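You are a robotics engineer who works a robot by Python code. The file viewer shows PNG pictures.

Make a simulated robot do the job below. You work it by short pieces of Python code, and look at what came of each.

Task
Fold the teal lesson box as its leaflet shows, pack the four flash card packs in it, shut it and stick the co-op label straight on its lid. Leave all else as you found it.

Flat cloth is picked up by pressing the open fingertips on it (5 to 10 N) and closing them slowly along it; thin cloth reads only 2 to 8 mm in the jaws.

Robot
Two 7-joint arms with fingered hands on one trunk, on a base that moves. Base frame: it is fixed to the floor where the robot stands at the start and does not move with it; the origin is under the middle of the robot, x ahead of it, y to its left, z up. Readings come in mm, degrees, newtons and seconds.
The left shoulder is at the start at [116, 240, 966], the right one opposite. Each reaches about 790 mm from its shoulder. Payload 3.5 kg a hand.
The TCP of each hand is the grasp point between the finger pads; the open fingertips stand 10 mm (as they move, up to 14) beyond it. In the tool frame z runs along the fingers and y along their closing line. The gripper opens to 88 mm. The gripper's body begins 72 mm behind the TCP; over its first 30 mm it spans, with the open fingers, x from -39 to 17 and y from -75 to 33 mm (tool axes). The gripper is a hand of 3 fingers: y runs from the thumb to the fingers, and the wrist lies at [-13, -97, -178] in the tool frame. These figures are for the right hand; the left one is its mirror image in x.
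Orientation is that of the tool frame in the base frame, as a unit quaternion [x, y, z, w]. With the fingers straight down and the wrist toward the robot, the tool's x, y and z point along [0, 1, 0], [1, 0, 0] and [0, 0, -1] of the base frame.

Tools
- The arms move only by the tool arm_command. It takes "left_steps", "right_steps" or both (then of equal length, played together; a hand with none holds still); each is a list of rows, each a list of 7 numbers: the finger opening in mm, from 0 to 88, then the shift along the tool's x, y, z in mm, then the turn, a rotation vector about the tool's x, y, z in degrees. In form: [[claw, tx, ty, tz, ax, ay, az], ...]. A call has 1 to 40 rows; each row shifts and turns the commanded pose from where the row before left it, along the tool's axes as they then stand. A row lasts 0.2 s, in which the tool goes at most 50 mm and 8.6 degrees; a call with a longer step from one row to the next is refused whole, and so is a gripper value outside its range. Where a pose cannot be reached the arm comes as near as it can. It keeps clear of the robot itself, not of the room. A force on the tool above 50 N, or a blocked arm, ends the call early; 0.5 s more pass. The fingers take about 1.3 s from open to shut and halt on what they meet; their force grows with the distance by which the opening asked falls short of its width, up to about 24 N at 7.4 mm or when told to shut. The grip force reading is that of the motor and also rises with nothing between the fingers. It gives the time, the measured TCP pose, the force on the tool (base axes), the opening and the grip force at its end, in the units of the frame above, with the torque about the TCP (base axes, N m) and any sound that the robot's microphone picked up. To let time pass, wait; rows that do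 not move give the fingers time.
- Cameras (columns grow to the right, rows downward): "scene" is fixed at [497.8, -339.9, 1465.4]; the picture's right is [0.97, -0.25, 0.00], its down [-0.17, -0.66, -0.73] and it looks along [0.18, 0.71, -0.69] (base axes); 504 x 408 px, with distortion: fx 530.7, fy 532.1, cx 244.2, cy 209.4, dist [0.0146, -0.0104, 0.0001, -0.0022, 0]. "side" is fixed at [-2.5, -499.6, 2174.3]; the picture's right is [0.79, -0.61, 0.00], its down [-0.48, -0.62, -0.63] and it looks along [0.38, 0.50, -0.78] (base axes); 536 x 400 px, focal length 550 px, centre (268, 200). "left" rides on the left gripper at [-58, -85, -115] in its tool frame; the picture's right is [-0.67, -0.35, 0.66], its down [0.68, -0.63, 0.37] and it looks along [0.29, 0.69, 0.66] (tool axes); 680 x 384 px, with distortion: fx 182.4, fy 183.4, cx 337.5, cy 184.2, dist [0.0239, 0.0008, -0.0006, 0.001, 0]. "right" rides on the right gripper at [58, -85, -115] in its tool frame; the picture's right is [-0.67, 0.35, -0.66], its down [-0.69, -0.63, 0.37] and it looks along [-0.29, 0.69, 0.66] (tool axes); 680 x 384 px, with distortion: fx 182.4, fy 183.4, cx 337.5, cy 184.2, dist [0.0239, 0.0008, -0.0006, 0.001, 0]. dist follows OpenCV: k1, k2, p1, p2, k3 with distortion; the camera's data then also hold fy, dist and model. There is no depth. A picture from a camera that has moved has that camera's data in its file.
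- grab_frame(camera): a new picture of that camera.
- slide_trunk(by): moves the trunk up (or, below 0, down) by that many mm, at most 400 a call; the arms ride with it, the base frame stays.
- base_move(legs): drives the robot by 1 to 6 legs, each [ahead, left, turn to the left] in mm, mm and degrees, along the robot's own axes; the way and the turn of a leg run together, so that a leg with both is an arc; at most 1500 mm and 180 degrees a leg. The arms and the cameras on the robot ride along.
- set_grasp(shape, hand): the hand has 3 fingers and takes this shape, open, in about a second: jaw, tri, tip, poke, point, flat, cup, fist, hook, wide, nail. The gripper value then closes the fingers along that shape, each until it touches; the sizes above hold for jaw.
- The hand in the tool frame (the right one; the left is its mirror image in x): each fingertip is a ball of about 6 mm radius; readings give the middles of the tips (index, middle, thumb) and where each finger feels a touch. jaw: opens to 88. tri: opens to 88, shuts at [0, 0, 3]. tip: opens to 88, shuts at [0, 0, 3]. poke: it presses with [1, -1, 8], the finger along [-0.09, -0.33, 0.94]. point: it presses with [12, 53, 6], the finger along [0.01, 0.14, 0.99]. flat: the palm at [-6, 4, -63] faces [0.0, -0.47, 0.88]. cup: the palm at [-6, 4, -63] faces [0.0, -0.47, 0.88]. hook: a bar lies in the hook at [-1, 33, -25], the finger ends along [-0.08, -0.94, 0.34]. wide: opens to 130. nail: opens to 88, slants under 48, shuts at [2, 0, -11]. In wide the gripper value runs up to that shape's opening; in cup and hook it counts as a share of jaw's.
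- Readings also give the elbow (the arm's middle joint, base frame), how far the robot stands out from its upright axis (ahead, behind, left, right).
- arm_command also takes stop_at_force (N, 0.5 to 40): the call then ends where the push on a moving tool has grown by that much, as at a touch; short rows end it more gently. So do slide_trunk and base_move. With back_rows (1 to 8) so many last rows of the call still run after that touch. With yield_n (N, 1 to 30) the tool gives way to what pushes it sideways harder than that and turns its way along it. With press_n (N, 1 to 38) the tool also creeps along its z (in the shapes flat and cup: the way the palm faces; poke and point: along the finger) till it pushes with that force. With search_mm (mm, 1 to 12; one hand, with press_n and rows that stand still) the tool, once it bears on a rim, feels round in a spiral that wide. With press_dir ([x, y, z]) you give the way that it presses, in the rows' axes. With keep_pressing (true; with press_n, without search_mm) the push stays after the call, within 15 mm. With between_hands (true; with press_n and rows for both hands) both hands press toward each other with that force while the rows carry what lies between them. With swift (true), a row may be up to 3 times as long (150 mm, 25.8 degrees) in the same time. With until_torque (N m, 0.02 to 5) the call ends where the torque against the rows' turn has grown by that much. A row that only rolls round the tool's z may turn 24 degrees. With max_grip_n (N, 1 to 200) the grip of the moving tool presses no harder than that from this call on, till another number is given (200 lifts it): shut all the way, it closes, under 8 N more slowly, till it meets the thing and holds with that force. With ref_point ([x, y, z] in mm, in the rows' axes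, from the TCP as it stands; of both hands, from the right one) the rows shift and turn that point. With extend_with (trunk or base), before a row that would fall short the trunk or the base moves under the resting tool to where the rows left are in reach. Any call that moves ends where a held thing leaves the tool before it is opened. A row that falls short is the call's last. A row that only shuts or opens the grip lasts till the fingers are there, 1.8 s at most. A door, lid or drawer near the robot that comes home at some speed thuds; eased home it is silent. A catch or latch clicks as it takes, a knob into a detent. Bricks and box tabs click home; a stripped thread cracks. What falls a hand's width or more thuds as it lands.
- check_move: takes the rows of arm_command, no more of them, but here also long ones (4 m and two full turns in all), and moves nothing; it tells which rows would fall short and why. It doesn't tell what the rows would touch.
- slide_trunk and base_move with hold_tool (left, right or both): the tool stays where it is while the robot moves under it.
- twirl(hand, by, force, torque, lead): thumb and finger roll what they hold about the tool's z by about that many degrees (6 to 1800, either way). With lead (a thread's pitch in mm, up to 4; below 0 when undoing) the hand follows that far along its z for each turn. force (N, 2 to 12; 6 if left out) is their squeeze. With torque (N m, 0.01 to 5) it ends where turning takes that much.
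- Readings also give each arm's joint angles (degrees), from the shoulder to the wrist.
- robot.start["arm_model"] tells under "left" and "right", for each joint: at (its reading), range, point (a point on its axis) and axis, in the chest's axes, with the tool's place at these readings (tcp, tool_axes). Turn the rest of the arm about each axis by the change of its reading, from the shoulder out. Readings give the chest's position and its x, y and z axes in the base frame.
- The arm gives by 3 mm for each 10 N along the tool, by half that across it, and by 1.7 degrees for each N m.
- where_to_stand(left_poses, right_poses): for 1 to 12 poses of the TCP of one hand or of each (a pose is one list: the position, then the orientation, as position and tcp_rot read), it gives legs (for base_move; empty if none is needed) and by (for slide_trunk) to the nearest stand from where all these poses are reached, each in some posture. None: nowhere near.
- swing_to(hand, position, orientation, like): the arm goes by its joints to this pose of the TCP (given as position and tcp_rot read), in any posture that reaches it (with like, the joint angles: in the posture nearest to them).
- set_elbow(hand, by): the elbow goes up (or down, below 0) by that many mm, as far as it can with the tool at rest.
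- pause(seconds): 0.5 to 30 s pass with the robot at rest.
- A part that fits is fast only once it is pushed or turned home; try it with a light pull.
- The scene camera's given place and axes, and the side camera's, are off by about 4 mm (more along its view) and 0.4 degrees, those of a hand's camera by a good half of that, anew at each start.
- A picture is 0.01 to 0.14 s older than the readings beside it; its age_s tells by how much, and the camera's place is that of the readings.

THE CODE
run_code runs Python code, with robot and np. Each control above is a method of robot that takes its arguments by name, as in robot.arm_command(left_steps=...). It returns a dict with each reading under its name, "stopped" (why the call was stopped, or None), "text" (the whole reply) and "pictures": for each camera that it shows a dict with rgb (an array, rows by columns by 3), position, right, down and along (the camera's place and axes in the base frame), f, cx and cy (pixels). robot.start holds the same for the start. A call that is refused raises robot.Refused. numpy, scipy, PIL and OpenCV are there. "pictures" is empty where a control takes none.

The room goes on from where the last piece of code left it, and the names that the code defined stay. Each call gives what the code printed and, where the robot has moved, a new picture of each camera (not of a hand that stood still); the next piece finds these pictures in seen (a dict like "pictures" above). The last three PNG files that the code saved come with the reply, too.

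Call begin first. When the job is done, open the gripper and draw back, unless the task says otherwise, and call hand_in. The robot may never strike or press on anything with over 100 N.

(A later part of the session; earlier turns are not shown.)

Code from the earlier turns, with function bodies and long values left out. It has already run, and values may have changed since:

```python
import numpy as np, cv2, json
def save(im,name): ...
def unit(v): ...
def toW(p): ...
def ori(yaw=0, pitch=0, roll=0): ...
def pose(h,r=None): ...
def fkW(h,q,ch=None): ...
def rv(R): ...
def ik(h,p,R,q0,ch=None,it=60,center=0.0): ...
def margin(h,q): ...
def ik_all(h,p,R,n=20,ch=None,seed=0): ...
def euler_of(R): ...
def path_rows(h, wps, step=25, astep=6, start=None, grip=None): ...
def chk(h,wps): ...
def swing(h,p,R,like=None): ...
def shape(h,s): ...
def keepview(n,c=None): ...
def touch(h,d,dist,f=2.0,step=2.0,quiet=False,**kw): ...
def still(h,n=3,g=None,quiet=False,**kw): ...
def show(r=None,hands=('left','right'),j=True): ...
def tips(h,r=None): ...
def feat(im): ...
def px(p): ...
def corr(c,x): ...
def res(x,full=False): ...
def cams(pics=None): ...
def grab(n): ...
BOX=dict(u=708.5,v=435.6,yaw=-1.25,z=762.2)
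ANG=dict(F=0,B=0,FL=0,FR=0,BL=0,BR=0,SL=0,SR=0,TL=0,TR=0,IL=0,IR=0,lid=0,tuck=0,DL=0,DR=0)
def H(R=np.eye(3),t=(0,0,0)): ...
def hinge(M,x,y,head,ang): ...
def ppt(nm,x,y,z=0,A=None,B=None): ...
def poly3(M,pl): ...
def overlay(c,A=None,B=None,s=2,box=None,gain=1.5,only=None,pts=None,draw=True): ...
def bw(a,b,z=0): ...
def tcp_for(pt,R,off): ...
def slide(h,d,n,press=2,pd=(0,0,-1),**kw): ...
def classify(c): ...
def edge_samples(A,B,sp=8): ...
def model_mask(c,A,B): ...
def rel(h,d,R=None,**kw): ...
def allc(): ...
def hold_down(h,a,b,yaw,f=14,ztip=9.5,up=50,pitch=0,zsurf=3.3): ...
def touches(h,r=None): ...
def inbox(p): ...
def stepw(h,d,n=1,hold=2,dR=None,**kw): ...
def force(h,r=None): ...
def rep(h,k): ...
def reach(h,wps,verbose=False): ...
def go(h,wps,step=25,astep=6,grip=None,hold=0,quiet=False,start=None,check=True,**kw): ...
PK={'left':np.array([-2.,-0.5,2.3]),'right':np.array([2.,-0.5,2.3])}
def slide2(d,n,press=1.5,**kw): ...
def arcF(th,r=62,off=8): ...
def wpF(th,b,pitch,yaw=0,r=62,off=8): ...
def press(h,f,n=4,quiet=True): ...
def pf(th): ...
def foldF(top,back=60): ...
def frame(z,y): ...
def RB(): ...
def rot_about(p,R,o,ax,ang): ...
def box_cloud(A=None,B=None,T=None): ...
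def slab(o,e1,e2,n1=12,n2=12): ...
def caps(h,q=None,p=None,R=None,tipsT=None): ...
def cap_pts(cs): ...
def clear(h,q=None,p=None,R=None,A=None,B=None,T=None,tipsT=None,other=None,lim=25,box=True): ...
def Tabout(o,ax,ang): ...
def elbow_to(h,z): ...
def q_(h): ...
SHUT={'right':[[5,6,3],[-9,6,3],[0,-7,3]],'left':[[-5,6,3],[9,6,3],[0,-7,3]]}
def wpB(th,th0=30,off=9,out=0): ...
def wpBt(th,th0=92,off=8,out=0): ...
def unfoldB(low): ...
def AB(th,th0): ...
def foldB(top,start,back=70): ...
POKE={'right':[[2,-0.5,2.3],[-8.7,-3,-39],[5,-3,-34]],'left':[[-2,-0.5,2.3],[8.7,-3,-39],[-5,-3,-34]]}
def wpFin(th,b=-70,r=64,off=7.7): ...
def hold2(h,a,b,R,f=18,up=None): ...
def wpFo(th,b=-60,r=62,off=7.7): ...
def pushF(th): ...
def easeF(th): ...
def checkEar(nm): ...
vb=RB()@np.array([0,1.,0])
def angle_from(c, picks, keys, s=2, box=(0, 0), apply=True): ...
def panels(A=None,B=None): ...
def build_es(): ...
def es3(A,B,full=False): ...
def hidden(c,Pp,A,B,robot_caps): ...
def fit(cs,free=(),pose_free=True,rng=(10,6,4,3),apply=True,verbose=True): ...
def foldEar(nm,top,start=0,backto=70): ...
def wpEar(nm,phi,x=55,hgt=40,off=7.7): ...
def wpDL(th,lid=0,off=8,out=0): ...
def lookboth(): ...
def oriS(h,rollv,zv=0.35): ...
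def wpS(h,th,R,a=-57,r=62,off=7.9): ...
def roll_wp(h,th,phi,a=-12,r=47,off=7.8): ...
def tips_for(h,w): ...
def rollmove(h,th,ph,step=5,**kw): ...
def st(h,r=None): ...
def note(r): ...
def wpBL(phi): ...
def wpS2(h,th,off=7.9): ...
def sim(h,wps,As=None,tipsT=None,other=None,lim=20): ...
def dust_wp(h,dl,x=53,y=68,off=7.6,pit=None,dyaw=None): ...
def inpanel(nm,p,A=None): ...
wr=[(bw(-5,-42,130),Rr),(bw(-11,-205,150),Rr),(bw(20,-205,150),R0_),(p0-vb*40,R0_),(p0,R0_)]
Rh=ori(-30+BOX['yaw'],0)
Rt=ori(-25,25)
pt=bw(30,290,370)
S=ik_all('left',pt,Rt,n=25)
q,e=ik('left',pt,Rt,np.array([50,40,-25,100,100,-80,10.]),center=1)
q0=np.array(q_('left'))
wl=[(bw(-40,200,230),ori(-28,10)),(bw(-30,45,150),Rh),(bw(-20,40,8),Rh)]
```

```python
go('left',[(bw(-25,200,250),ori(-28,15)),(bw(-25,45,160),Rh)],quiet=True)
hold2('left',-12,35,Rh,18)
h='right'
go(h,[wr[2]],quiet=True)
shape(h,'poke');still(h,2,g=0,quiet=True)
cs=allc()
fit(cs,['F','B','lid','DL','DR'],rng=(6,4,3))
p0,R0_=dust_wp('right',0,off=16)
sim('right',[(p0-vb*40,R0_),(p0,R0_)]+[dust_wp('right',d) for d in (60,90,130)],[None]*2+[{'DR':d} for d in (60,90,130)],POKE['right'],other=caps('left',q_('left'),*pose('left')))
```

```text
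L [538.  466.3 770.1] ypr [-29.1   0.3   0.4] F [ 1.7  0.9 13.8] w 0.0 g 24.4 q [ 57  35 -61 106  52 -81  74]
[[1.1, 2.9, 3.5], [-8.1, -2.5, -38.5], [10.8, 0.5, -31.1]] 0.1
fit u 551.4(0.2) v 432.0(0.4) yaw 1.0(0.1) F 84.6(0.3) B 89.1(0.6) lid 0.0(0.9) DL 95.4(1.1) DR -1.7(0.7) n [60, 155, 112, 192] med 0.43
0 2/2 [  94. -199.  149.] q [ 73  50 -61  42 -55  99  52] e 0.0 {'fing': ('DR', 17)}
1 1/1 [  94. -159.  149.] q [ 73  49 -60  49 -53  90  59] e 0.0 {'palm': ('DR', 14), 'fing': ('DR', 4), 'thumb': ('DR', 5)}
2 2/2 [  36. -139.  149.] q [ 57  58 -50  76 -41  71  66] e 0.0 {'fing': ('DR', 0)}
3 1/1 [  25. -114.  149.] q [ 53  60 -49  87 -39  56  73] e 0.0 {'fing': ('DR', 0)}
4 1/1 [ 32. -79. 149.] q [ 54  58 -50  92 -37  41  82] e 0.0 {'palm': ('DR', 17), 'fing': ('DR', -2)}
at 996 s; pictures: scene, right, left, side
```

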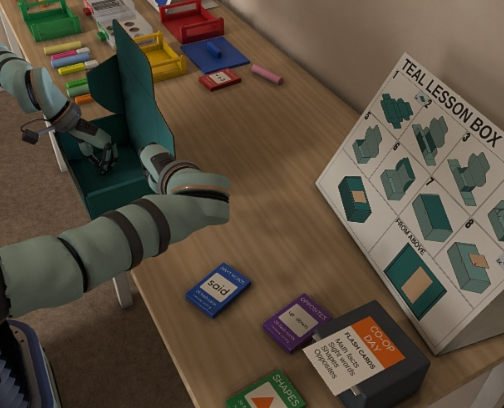

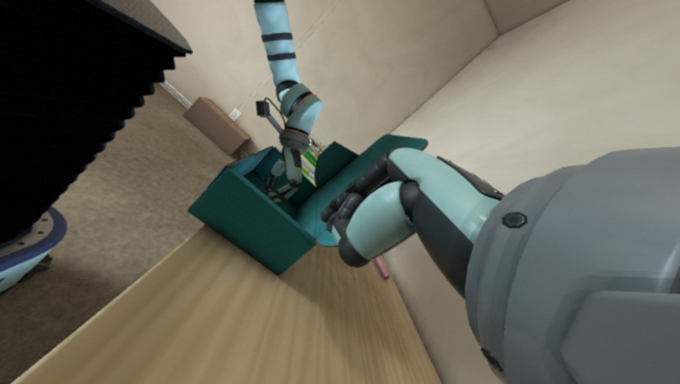

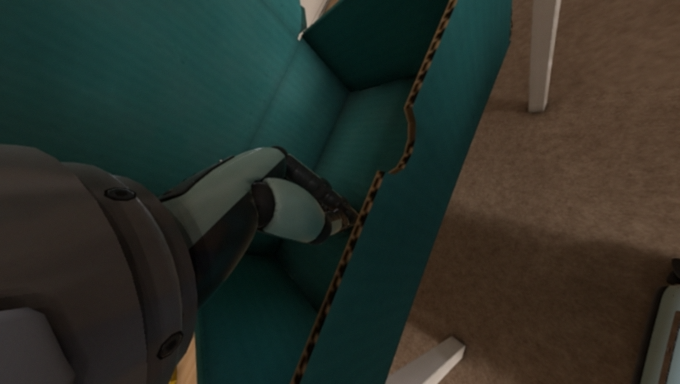

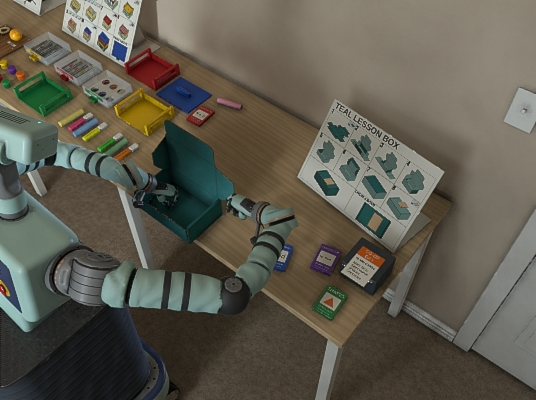

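```python
p0,R0_=dust_wp(h,0,off=19)
go(h,[(p0-vb*40,R0_),(p0,R0_)],step=15,quiet=True);rep(h,0)
ANG.update(B=89,DR=0)
for d,l,x in ((0,0,53),(12,3,53),(25,7,52),(38,11,50),(50,11,49),(62,10,50),(75,8,50),(88,6,52),(100,4,52)):
    ANG['lid']=l
    go(h,[dust_wp(h,d,x=x,y=72,dyaw=np.interp(d,[0,40,100],[0,-4,-12]))],step=8,hold=1,quiet=True);print(d,end=' ');rep(h,0)
ANG['DR']=100;ANG['lid']=7
cs=allc()
fit(cs,['B','lid','DR'],pose_free=True,rng=(8,5,3))
print(inpanel('DR',tips(h)[0]),force('left'))
save(overlay(cs[1],s=2,box=(0,0,520,384),gain=1.8),'b.png');save(overlay(cs[0],s=2,gain=1.8),'c.png')
```

```text
tip [  94.  -156.9  145.7] tcp [  96.2 -159.4  148.1] F [ 0.1 -0.5  0. ] w 0.1 touch None 
0 tip [  84.5 -157.   151. ] tcp [  86.7 -159.4  153.4] F [ 0.4  0.7 -0.6] w 0.1 touch None 
12 tip [  69.7 -154.6  151.6] tcp [  71.8 -157.2  153.9] F [ 0.5 -0.2  0.4] w 0.1 touch [  59.8 -165.   188.3] 
25 tip [  52.8 -155.3  147.1] tcp [  55.3 -157.4  148.5] F [2.1 0.5 1.8] w 0.1 touch [  49.  -154.3  144.5] 
38 tip [  37.7 -150.7  145.6] tcp [  39.8 -150.7  148.6] F [ 2.8 -2.3  0.1] w 0.1 touch [  35.  -144.9  143.9] 
50 tip [  30.  -141.8  143.7] tcp [  32.5 -145.1  145.3] F [ 1.6 -2.5  0.4] w 0.1 touch [  29.2 -135.6  141. ] 
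62 tip [  26.9 -130.8  147.8] tcp [  27.7 -135.2  148.2] F [ 1.8 -1.7  0.3] w 0.1 touch [  25.3 -123.9  145. ] 
75 tip [  20.2 -124.3  143.7] tcp [  21.6 -128.6  144.9] F [ 1.  -1.7  0. ] w 0.1 touch [  19.4 -118.4  140.3] 
88 tip [  14.6 -115.1  145.6] tcp [  16.9 -116.3  147.7] F [ 0.7 -1.3 -0.4] w 0.1 touch [  14.8 -107.9  143.5] 
100 tip [  19.5 -101.9  146.8] tcp [  20.8 -104.7  149.3] F [-0.8 -1.2  0.8] w 0.1 touch [ 18.9 -95.6 144.9] 
fit u 551.1(0.1) v 430.5(0.2) yaw 0.8(0.1) B 91.1(0.4) lid 2.5(0.6) DR 104.3(2.7) n [59, 137, 103, 167] med 0.44
[47.5 71.3 -7.3] [ 0.4  0.6 16.4]
at 1006 s; pictures: scene, right, side, b.png, c.png
```

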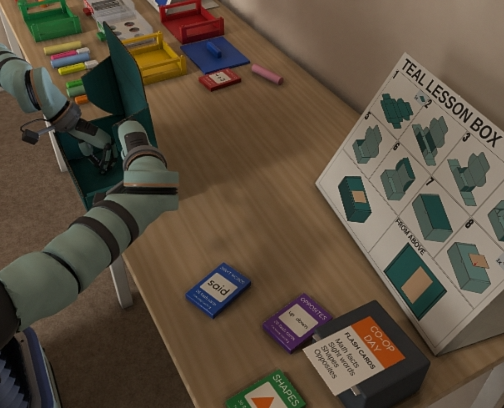

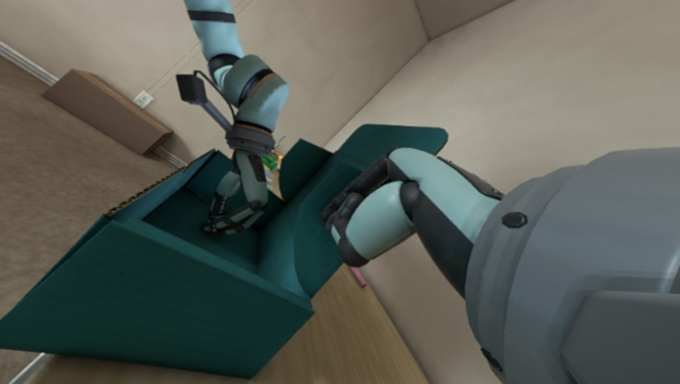

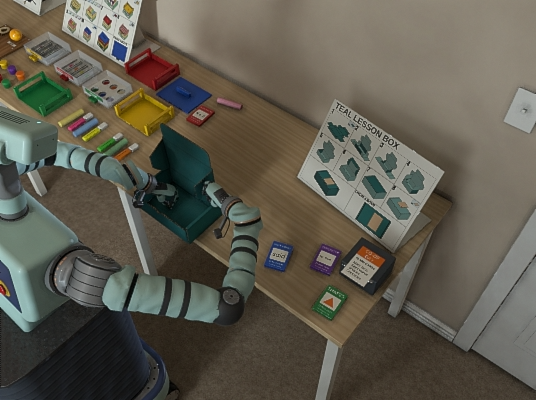

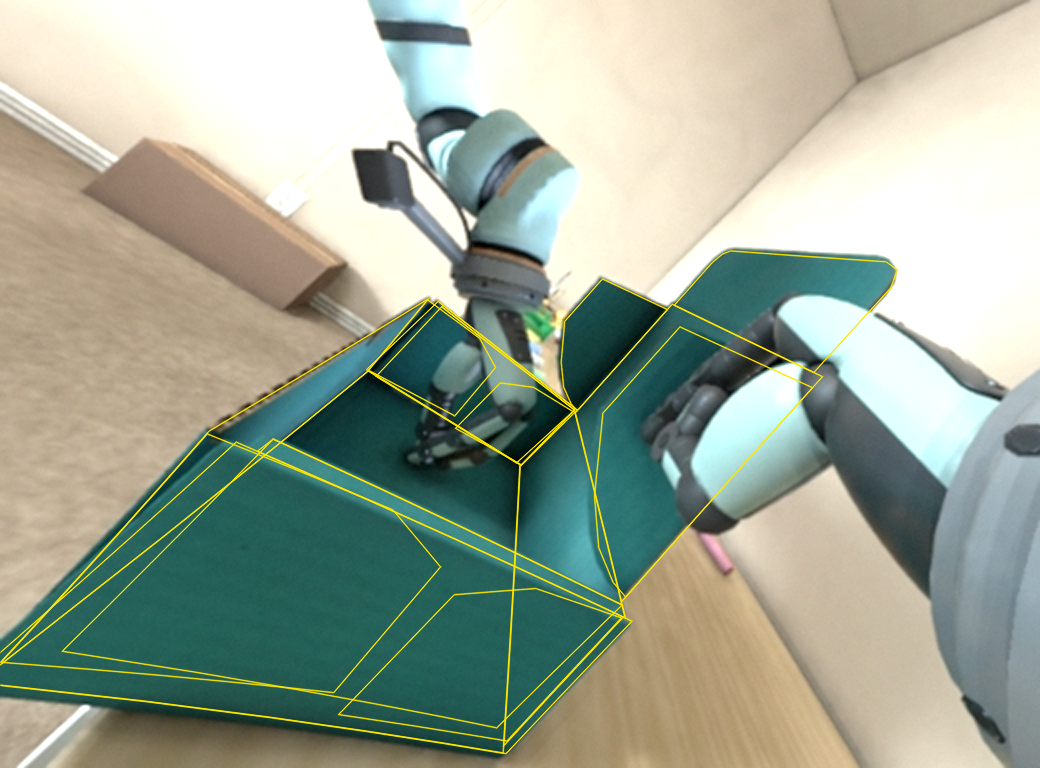

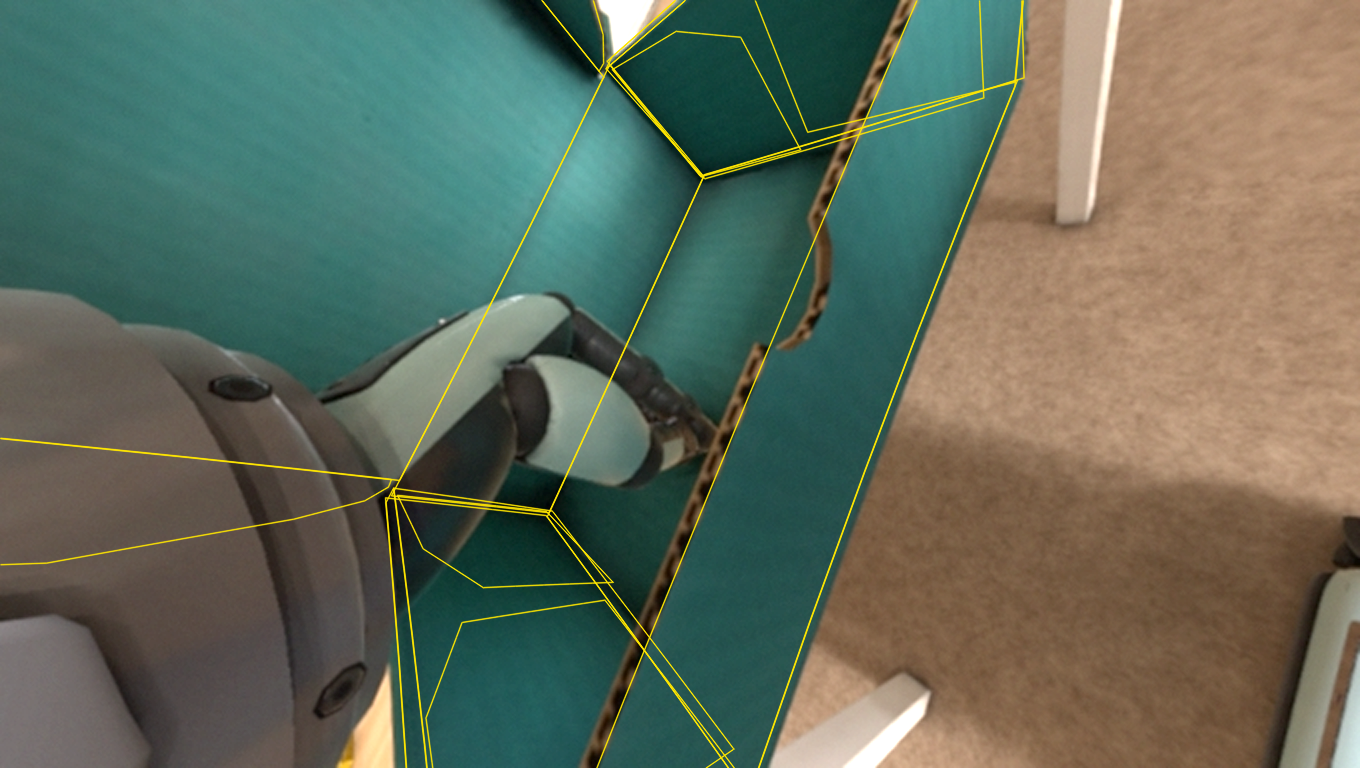

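```python
for d,l,B_ in ((110,2,90.5),(118,1,90),(126,0.5,89.3),(132,0.5,89.3)):
    ANG.update(lid=l,B=B_)
    go(h,[dust_wp(h,d,x=51,y=72,pit=50,dyaw=np.interp(d,[100,130],[-15,-27]))],step=6,hold=1,quiet=True);print(d,end=' ');rep(h,0)
ANG['DR']=132
cs=allc();fit(cs,['B','lid','DR'],pose_free=False,rng=(6,4,3));print(inpanel('DR',tips(h)[0]))
for d in (120,105,90,75):
    go(h,[dust_wp(h,d,x=51,y=72,pit=47,dyaw=-15)],step=6,hold=0,quiet=True)
go(h,[(bw(10,-190,190),ori(80,35))],quiet=True,hold=2)
ANG['DR']=93
cs=allc();fit(cs,['B','lid','DR','DL'],pose_free=True,rng=(8,5,3))
save(overlay(cs[1],s=2,box=(0,0,520,384),gain=1.8),'b.png');save(overlay(cs[0],s=2,gain=1.8),'c.png');save(overlay(cs[3],s=6,box=(120,105,260,255),gain=1.8),'a.png')
```

```text
110 tip [ 20.1 -94.5 150. ] tcp [ 21.4 -96.5 150.7] F [-0.3 -2.2  0.7] w 0.1 touch [ 20.1 -88.  146.2] 
118 tip [ 24.6 -87.8 151.8] tcp [ 25.7 -89.9 152.5] F [-0.2 -1.6  0. ] w 0.1 touch [ 25.  -80.9 148.6] 
126 tip [ 29.3 -82.1 149.6] tcp [ 31.4 -83.4 151.9] F [-0.8 -1.   0.6] w 0.1 touch [ 29.2 -75.6 144.6] 
132 tip [ 30.4 -76.3 148.5] tcp [ 32.5 -77.7 150.8] F [ 0.4 -2.6 -1.2] w 0.1 touch [ 37.2 -73.6 145.2] 
fit B 91.0(0.4) lid -3.8(0.5) DR 126.2(9.5) n [55, 86, 145, 153] med 0.46
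[53.6 67.7 -3.7]
fit u 551.3(0.2) v 431.6(0.3) yaw 0.6(0.1) B 90.2(0.5) lid -1.1(0.7) DR 88.1(1.0) DL 95.7(1.0) n [62, 184, 100, 198] med 0.51
at 1015 s; pictures: scene, right, side, b.png, c.png, a.png
```

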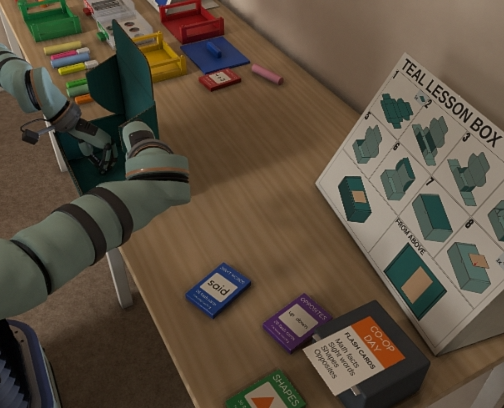

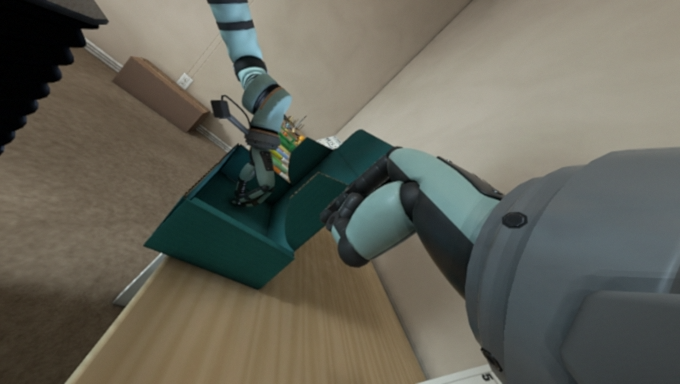

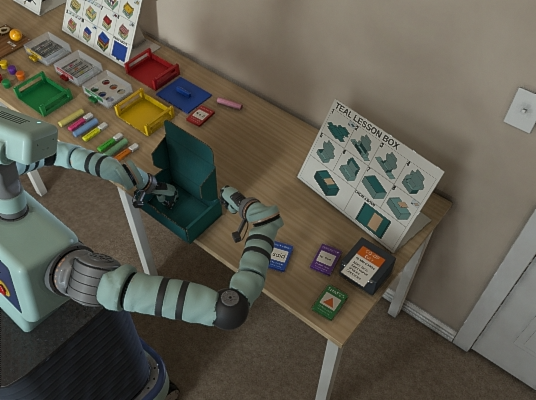

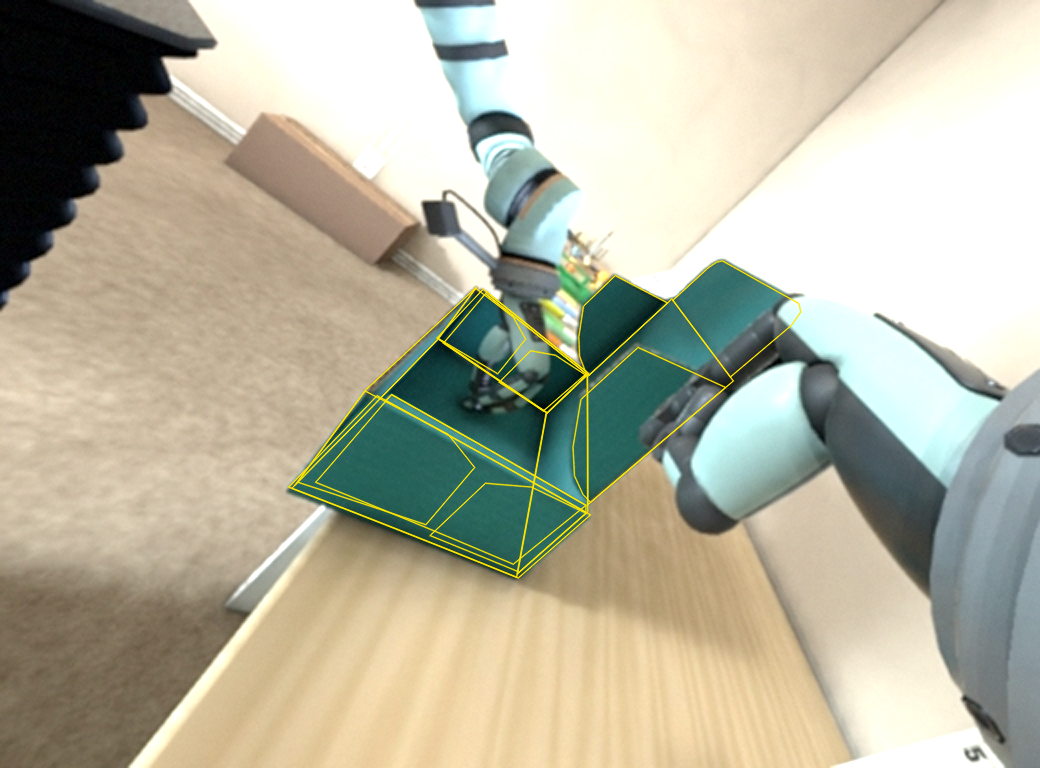

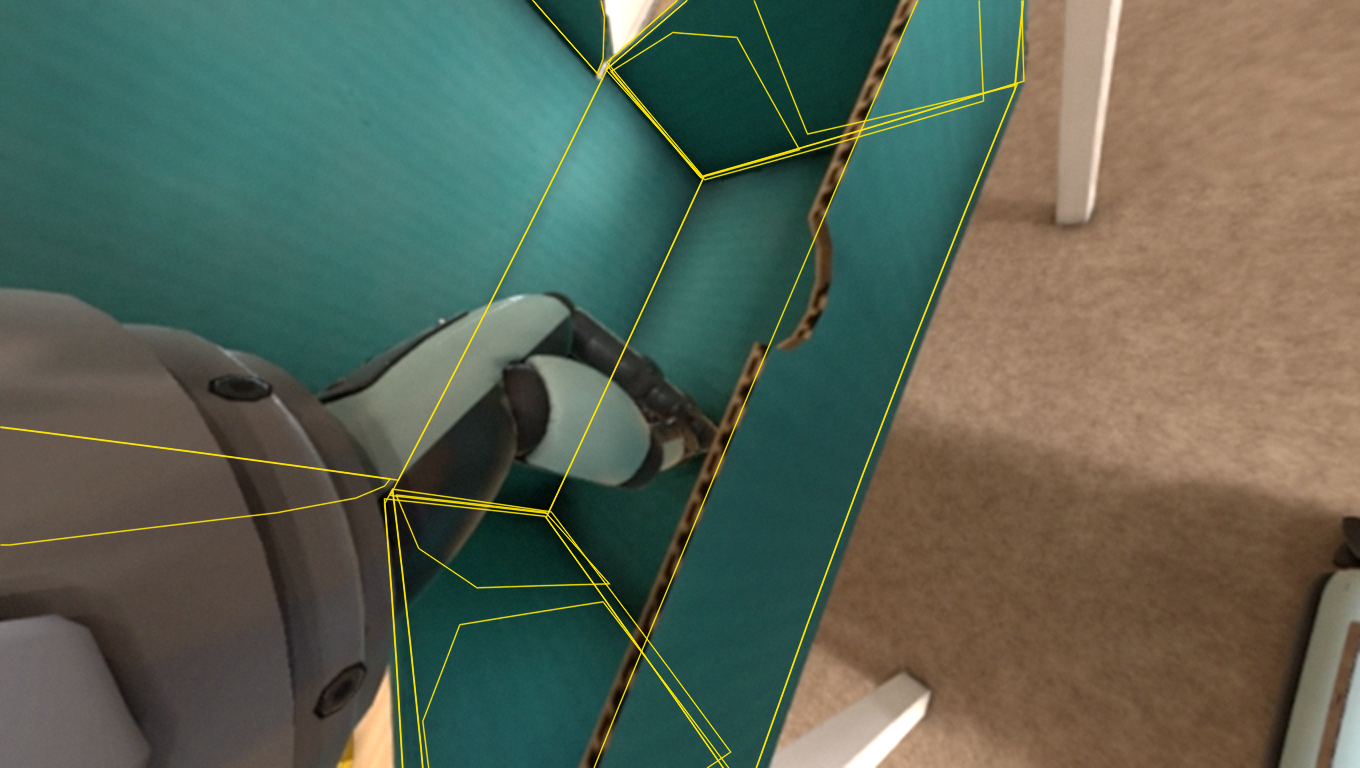

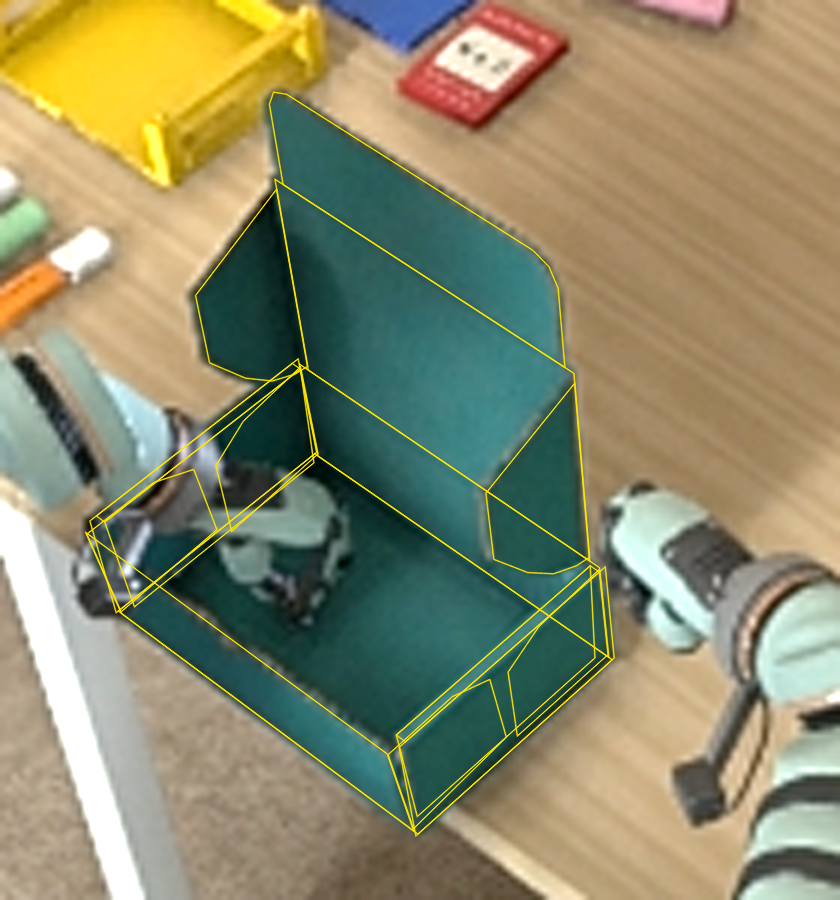

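```python
def feel(h,d,n=25,k=0,step=1.0):
    for i in range(n):
        r=stepw(h,unit(d)*step,1,1)
        t=touches(h)
        if any(x is not None for x in t):
            print('touch after',i+1,[None if x is None else inbox(x) for x in t],'tip',inbox(tips(h)[k]),'F',force(h));return t
    print('no touch',inbox(tips(h)[k]));return None
Rf=ori(80+BOX['yaw'],50)
go(h,[(tcp_for(bw(20,-120,160),Rf,PK[h]),Rf)],quiet=True,hold=2)
t=feel(h,vb)
print(inpanel('DR',t[0],{'DR':90}))
stepw(h,-vb*15,2,1)
go(h,[(tcp_for(bw(62,-120,160),Rf,PK[h]),Rf)],quiet=True,hold=2)
t=feel(h,vb)
print(inpanel('DR',t[0],{'DR':90}))
stepw(h,-vb*15,2,1);None
```

```text
touch after 7 [array([  20.3, -105.3,  155.1]), None, None] tip [  21.6 -112.7  157.4] F [-0.5  0.  -0.7]
[54.7 75.5 -0.3]
touch after 7 [array([  61.8, -105.9,  155.9]), None, None] tip [  63.5 -111.7  159.1] F [-0.4 -0.7 -0.1]
[13.2 77.  -0.9]
at 1028 s; pictures: scene, right, side
```

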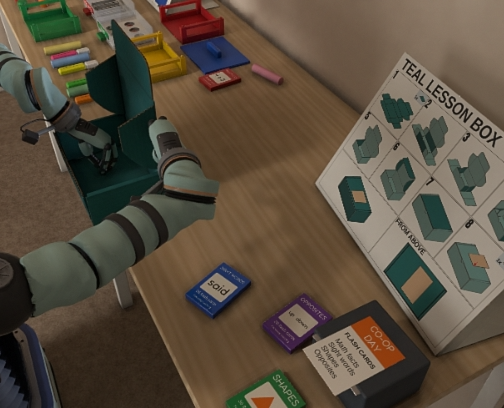

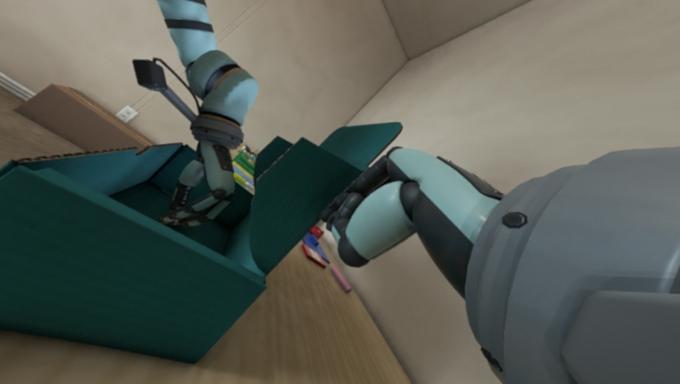

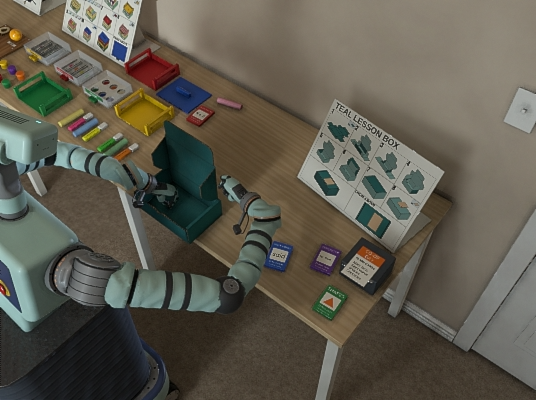

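```python
ANG.update(lid=0.5,B=89.3)
go(h,[dust_wp(h,75,x=51,y=72,pit=50,dyaw=-12)],quiet=True)
for d in (95,110,122,131,137):
    go(h,[dust_wp(h,d,x=51,y=72,pit=50,dyaw=np.interp(d,[100,135],[-15,-30]))],step=6,hold=1,quiet=True);print(d,end=' ');rep(h,0)
for d in (120,105,90,78):
    go(h,[dust_wp(h,d,x=51,y=72,pit=47,dyaw=-15)],step=6,hold=0,quiet=True)
go(h,[(tcp_for(bw(20,-116,160),Rf,PK[h]),Rf)],quiet=True,hold=2)
t=feel(h,vb)
print(inpanel('DR',t[0],{'DR':90}))
stepw(h,-vb*25,3,1);None
```

```text
95 tip [  25.  -109.4  150.6] tcp [  26.3 -111.3  152.2] F [-0.6 -0.6 -1.3] w 0.1 touch [  24.5 -101.4  149.7] 
110 tip [ 23.2 -94.5 149. ] tcp [ 25.3 -95.4 152. ] F [-0.3 -0.9  1. ] w 0.1 touch [ 24.7 -88.1 148.1] 
122 tip [ 31.7 -81.7 153. ] tcp [ 30.6 -86.5 152.3] F [-0.5 -1.5  0.7] w 0.1 touch [ 31.7 -74.2 150.4] 
131 tip [ 31.6 -77.3 153.6] tcp [ 31.4 -81.  154.7] F [-0.3 -0.8  1. ] w 0.1 touch [ 33.9 -72.2 150.7] 
137 tip [ 35.4 -72.2 149.8] tcp [ 36.1 -73.6 152. ] F [-1.  -1.5 -0.3] w 0.1 touch [ 41.7 -69.6 147.6] 
touch after 15 [array([ 17.7, -94. , 157.1]), None, None] tip [  18.4 -101.9  159.1] F [-0.1 -0.1 -0.4]
[57.5 78.2 11. ]
at 1048 s; pictures: scene, right, side
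```

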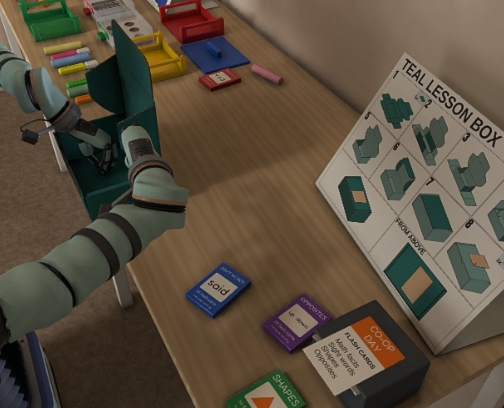

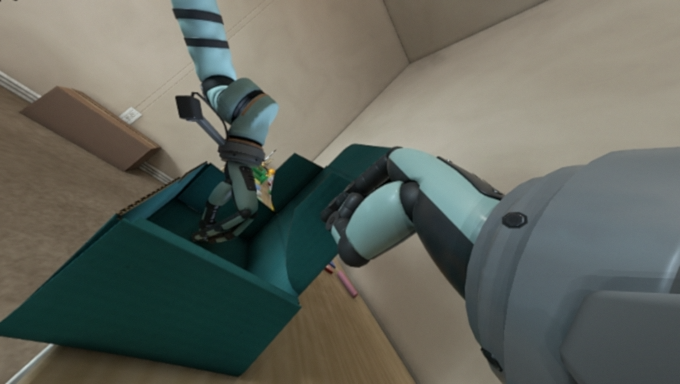

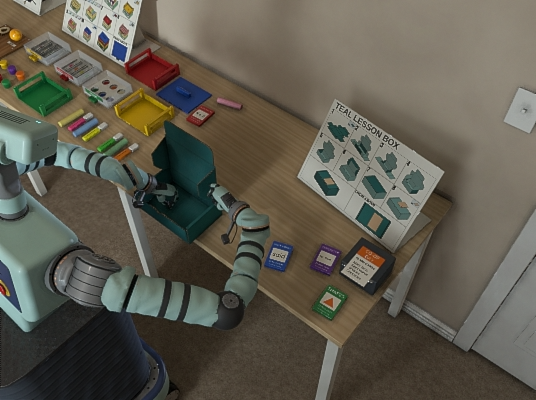

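```python
go('right',[(bw(10,-190,190),ori(80,35)),(bw(0,-290,370),ori(60,30))],quiet=True)
shape('right','jaw');still('right',1,g=30,quiet=True)
ANG['DR']=96
cs=allc();fit(cs,['B','lid','DR','DL'],pose_free=True,rng=(8,5,3))
save(overlay(cs[3],s=6,box=(120,105,260,255),gain=1.8),'a.png');save(overlay(cs[2],s=4,box=(30,0,230,240),gain=1.8),'b.png')
Rt=ori(25,25);pt=bw(30,-290,370)
q,e=ik('right',pt,Rt,np.array([48,64,6,117,98,-94,45.]),center=1);print(q.round(),e,q_('right'))
q0=np.array(q_('right'))
for t in np.linspace(0,1,7):
    qq=q0+(q-q0)*t;pp,RR,_,_=fkW('right',qq);print(inbox(pp).round(),clear('right',qq,pp,RR,lim=80))
```

```text
[[4.1, 45.8, 2.7], [-8.0, 43.1, 4.0], [0.1, -46.8, 2.1]] 79.2
fit u 551.1(0.2) v 432.6(0.3) yaw 0.8(0.1) B 90.1(0.5) lid -0.7(0.7) DR 96.5(1.6) DL 97.2(1.1) n [62, 178, 96, 201] med 0.54
[ 46.  69.   7. 112. 101. -88.  38.] 2.7847474288855413e-13 [ 65.9 101.  -43.5  97.5 -39.7  60.3 105.8]
[  -4. -290.  372.] {}
[  41. -249.  453.] {}
[  75. -255.  513.] {}
[ 100. -283.  524.] {}
[ 107. -303.  486.] {}
[  83. -301.  425.] {}
[  30. -290.  370.] {}
at 1054 s; pictures: scene, right, side, a.png, b.png
```

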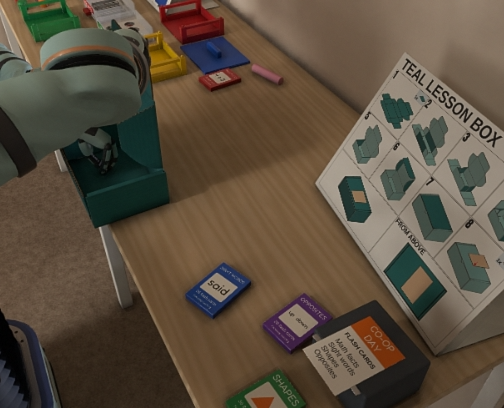

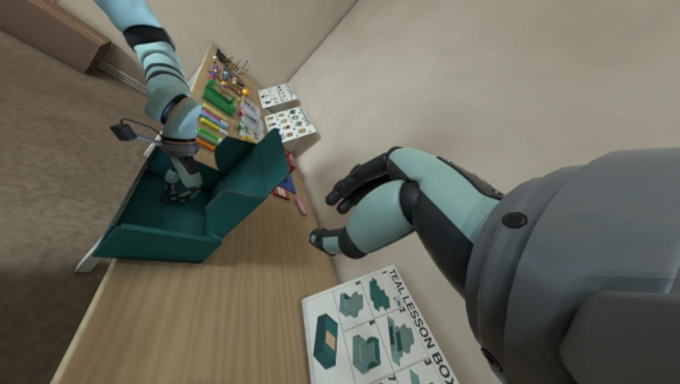

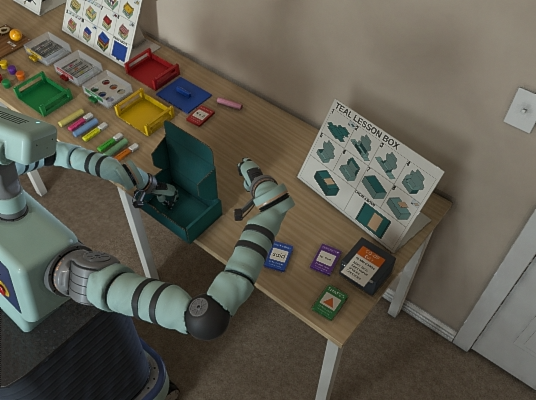

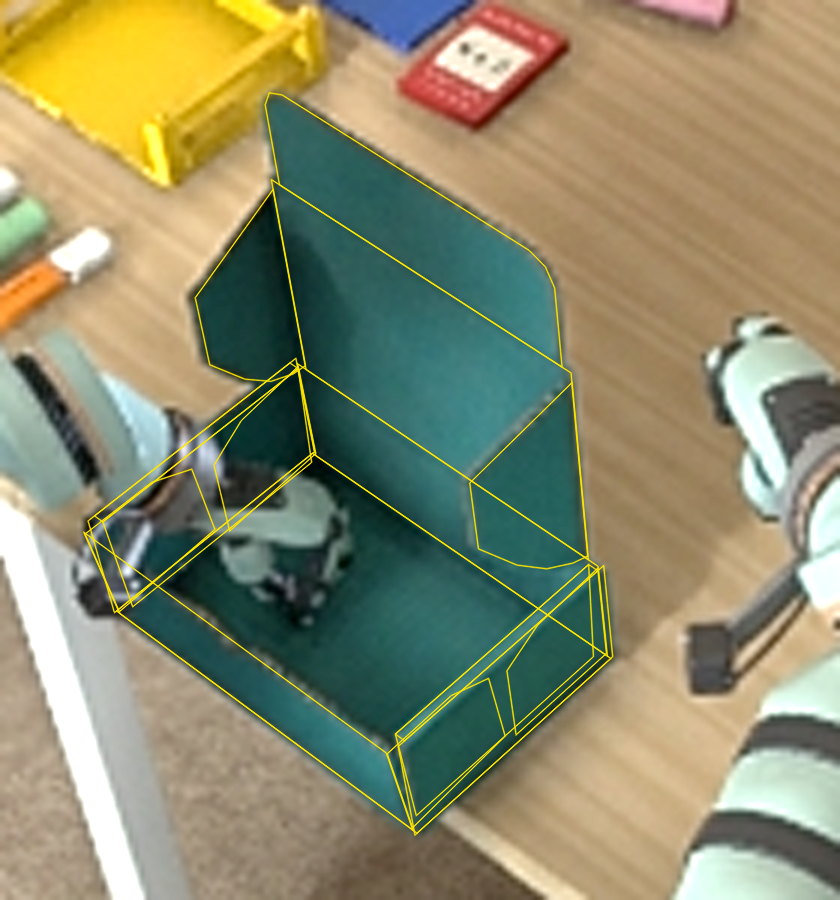

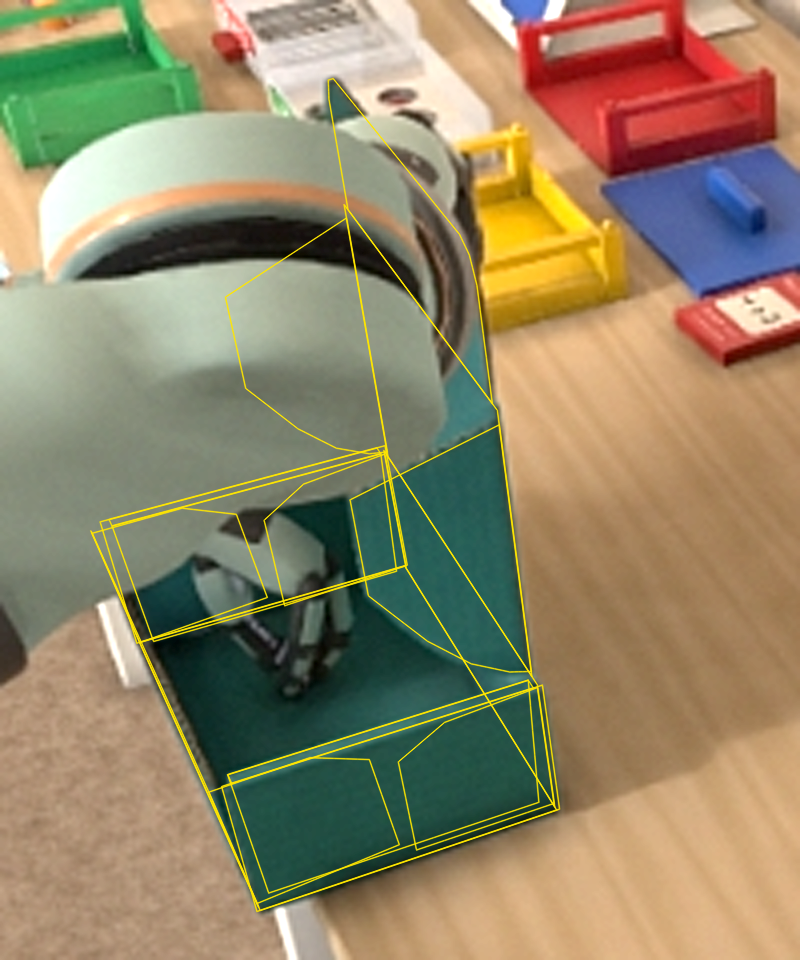

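```python
swing('right',pt,Rt,like=q)
def tuck_wp(th,lid=None,x=56,y=-55,lag=None,up_=0):
    A={'tuck':th}
    if lid is not None: A['lid']=lid
    pit=np.interp(th,[0,40,100],[15,35,78]) if lag is None else lag
    R=ori(BOX['yaw'],pit)
    return tcp_for(ppt('tuck',x+up_,y,0,A),R,(-1,0,3)),R
ths=(0,20,40,60,80,100)
wps=[(bw(70,-120,370),ori(5,15)),tuck_wp(0,up_=45)]+[tuck_wp(t) for t in ths]
sim('right',wps,[None]*2+[{'tuck':t} for t in ths],SHUT['right'],other=caps('left',q_('left'),*pose('left')),lim=30)
```

```text
R [ 584.9  143.7 1130.1] ypr [25.  25.   0.1] F [ 1.  -0.  -0.4] w 29.3 g 0.1 q [ 46  90  -7 113 104 -61  32]
0 2/5 [  46. -222.  370.] q [ 72  80 -30 116  92 -79  62] e 0.0 {}
0 5/5 [  70. -120.  370.] q [  97   61  -52  108   91 -102   93] e 0.0 {}
1 2/2 [ 76. -54. 326.] q [ 101   50  -63  105   85 -105  108] e 0.0 {'fing': ('tuck', 25), 'thumb': ('tuck', 21)}
2 1/1 [ 75. -54. 281.] q [  97   50  -66  108   78 -102  110] e 0.0 {'fing': ('tuck', -1), 'thumb': ('tuck', -1)}
3 1/1 [ 56. -54. 277.] q [  94   51  -68  119   68 -107  121] e 0.0 {'fing': ('tuck', -1), 'thumb': ('tuck', -1)}
4 1/1 [ 38. -54. 267.] q [  88   50  -69  126   55 -115  129] e 0.0 {'fing': ('tuck', -1), 'thumb': ('tuck', 0)}
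5 1/1 [ 25. -54. 252.] q [  76   46  -70  130   31 -121  129] e 0.0 {'fing': ('tuck', -2), 'thumb': ('tuck', 0)}
6 1/1 [ 18. -54. 233.] q [  66   43  -74  127    1 -117  127] e 0.0 {'fing': ('tuck', -2), 'thumb': ('tuck', -1), 'other': ('cam', 'fore', 30)}
7 1/1 [ 17. -54. 213.] q [  58   39  -77  118  -26 -110  130] e 0.0 {'fing': ('tuck', -2), 'thumb': ('tuck', -1), 'other': ('cam', 'cam', -18)}
at 1056 s; pictures: scene, right, side
```

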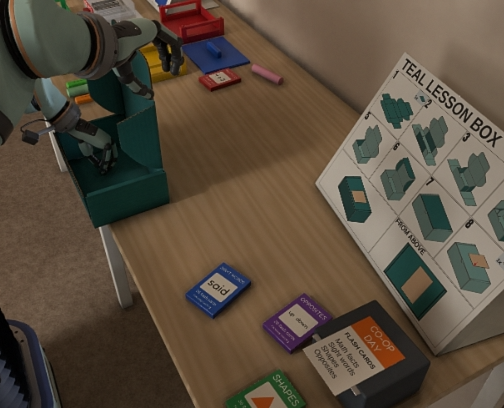

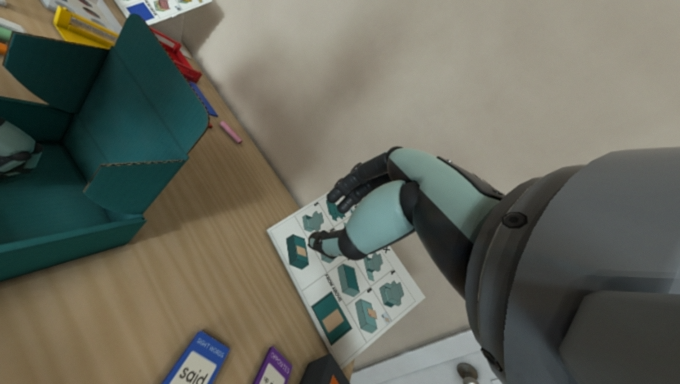

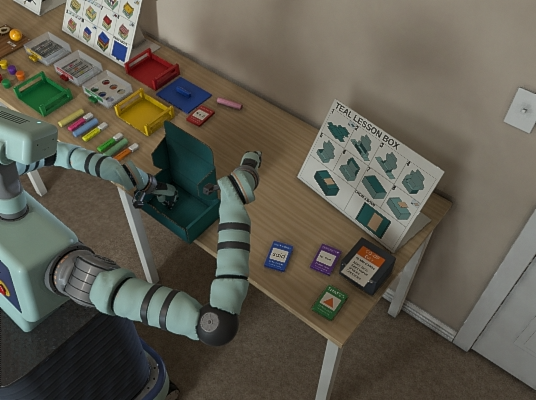

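```python
Rh=ori(-38+BOX['yaw'],0)
wl=[(bw(-12,35,30),None),(bw(-18,66,30),Rh),(bw(-18,66,8),Rh)]
wl[0]=(wl[0][0],pose('left')[1])
sim('left',wl,None,SHUT['left'],lim=30)
e,ql=reach('left',wl)
def tuck_wp(th,lid=None,x=56,y=-50,lag=None,up_=0,roll=20):
    A={'tuck':th}
    if lid is not None: A['lid']=lid
    pit=np.interp(th,[0,40,100],[15,35,78]) if lag is None else lag
    R=ori(BOX['yaw'],pit,roll)
    return tcp_for(ppt('tuck',x+up_,y,0,A),R,(-1,0,3)),R
wps=[(bw(70,-120,370),ori(5,15,20)),tuck_wp(0,up_=45)]+[tuck_wp(t) for t in ths]
sim('right',wps,[None]*2+[{'tuck':t} for t in ths],SHUT['right'],other=caps('left',ql,*wl[-1]),lim=40)
```

```text
0 1/1 [-12.  35.  30.] q [ 59  36 -60 107  55 -83  74] e 0.0 {'fing': ('base', 18), 'thumb': ('base', 17)}
1 1/1 [-18.  66.  30.] q [ 57  44 -60 110  59 -73  60] e 0.0 {'palm': ('DL', 26), 'fing': ('base', 18), 'thumb': ('IL', 10)}
2 1/1 [-18.  66.   8.] q [ 55  42 -60 108  56 -71  59] e 0.0 {'flange': ('TL', 21), 'palm': ('IL', 13), 'fing': ('base', -4), 'fing_table': -1, 'thumb': ('base', -4), 'thumb_table': -2}
0 2/5 [  46. -222.  370.] q [ 67  80 -25 113  96 -71  57] e 0.0 {}
0 5/5 [  70. -120.  370.] q [ 84  65 -40 108  90 -83  86] e 0.0 {}
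1 2/2 [ 76. -50. 326.] q [ 87  54 -49 109  78 -88 103] e 0.0 {'fing': ('tuck', 23), 'thumb': ('tuck', 21)}
2 1/1 [ 75. -50. 281.] q [ 81  53 -51 111  70 -85 104] e 0.0 {'palm': ('tuck', 40), 'fing': ('tuck', -2), 'thumb': ('tuck', -1)}
3 1/1 [ 55. -50. 277.] q [ 75  54 -50 122  56 -86 109] e 0.0 {'fing': ('tuck', -2), 'thumb': ('tuck', -1)}
4 1/1 [ 38. -50. 268.] q [ 67  53 -49 129  39 -87 111] e 0.0 {'fing': ('tuck', -2), 'thumb': ('tuck', -1)}
5 1/1 [ 25. -50. 252.] q [ 56  50 -51 132  11 -82 110] e 0.0 {'fing': ('tuck', -2), 'thumb': ('tuck', -1)}
6 1/1 [ 17. -50. 233.] q [ 46  47 -55 129 -21 -72 113] e 0.0 {'fing': ('tuck', -2), 'thumb': ('tuck', -1)}
7 1/1 [ 17. -50. 213.] q [ 39  43 -56 119 -54 -65 125] e 0.0 {'fing': ('tuck', -2), 'thumb': ('tuck', -2)}
at 1056 s; pictures: none, as the robot has not moved
```

```python
rel('left',(0,0,20),quiet=True)
hold2('left',-18,61,Rh,16,up=28)
h='right'
go(h,wps[:2],quiet=True)
cs=allc();fit(cs,['B','lid','tuck'],pose_free=True,rng=(6,4,3))
go(h,[tuck_wp(0)],step=8,hold=2);st(h)
```

```text
L [531.8 494.1 771. ] ypr [-37.1  -0.1  -0.1] F [ 0.9  0.8 11.5] w 0.0 g 23.8 q [ 56  42 -60 109  56 -72  60]
fit u 552.7(0.2) v 433.4(0.3) yaw 0.7(0.1) B 90.8(0.5) lid -1.5(0.9) tuck -0.3(0.8) n [66, 66, 167, 103] med 0.49
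R [ 627.7  383.2 1042.3] ypr [ 0.4 15.2 19.8] F [0.1 0.1 0.1] w 29.3 g 0.1 q [ 80  53 -48 113  70 -87 104]
tcp [ 74.3 -51.1 281.8] pitch 15.2 F [0.1 0.1 0.1] w 29.3 g 0.1 [None, None, None] []
at 1066 s; pictures: scene, right, left, side
```

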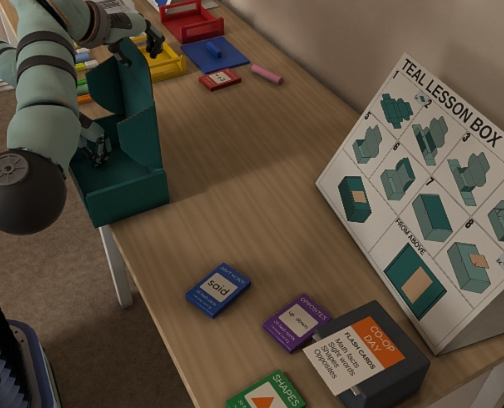

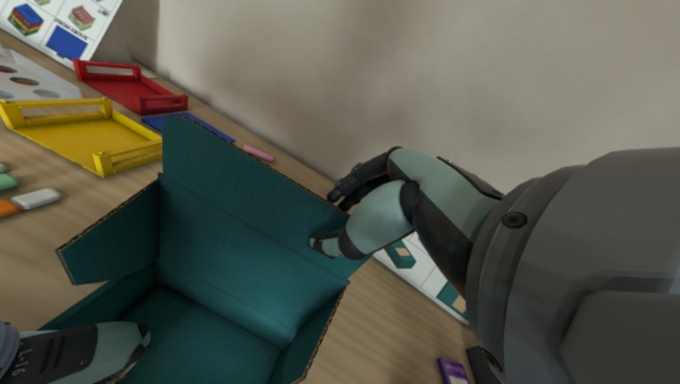

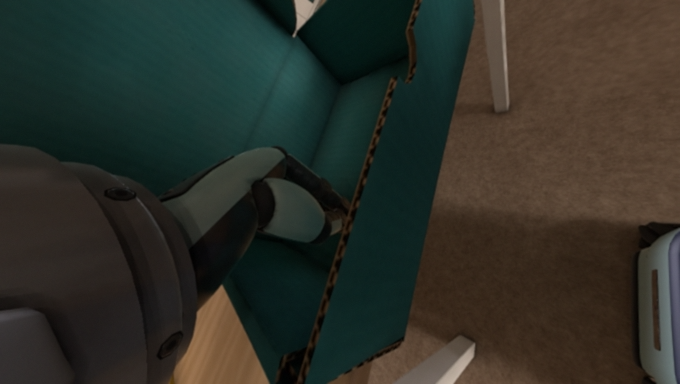

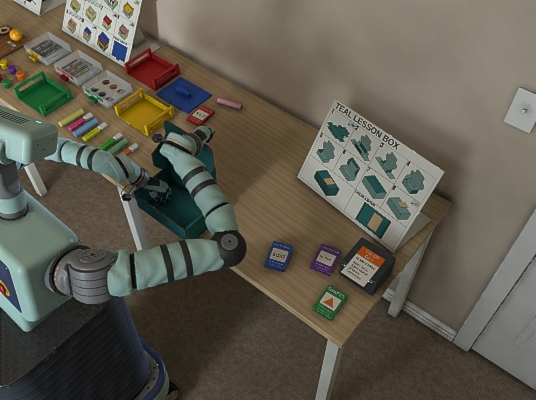

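```python
still(h,2,g=0,quiet=True);st(h)
for th,pit,l in ((5,25,3),(12,33,4),(22,42,4),(33,50,3),(45,56,2)):
    go(h,[tuck_wp(th,lid=l,lag=pit)],step=5,astep=4,hold=1,quiet=True);print(th,end=' ');st(h)
ANG.update(tuck=45,lid=2)
cs=allc();fit(cs,['B','lid','tuck'],pose_free=False,rng=(8,5,3))
save(overlay(cs[1],s=2,box=(0,0,520,384),gain=1.8),'b.png')
```

```text
tcp [ 75.1 -51.6 281.1] pitch 15.1 F [-0.2  0.1  0.1] w 0.0 g 23.8 [array([ 77.7, -46.2, 280.7]), array([ 77.3, -60.1, 276.4]), array([ 74.8, -50.5, 278.1])] []
5 tcp [ 52.4 -50.6 280.3] pitch 24.9 F [ 0.7 -0.9  0.3] w 0.0 g 24.2 [array([ 55.1, -44.8, 280.3]), array([ 55.7, -58.6, 275.3]), array([ 52.3, -49.5, 276.7])] []
12 tcp [ 44.1 -50.4 278.4] pitch 32.8 F [-0.1 -3.4  2.3] w 0.0 g 23.8 [array([ 45.9, -44.1, 279.3]), array([ 46.6, -54.3, 276.1]), array([ 44.3, -48.8, 274.4])] []
22 tcp [ 31.9 -49.3 274.7] pitch 42.2 F [-1.3 -3.9  6.3] w 0.0 g 23.9 [array([ 34.9, -42.6, 276.2]), array([ 36.2, -59.4, 271.7]), array([ 33. , -49.7, 272. ])] []
33 tcp [ 26.  -51.4 270.1] pitch 50.6 F [-3.1 -3.5 11.1] w 0.0 g 24.4 [array([ 29.5, -46.1, 272.3]), array([ 31.1, -54.4, 270.5]), array([ 27.9, -50.3, 267.9])] []
45 tcp [ 23.  -49.8 260.5] pitch 55.7 F [-2.1 -2.9  9.5] w 0.0 g 24.3 [array([ 25.2, -43.9, 262.2]), array([ 28.3, -56.7, 259. ]), array([ 24.6, -50.3, 258.4])] []
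fit B 90.2(0.6) lid 2.7(1.0) tuck 43.8(0.6) n [53, 54, 157, 104] med 0.62
at 1074 s; pictures: scene, right, side, b.png
```

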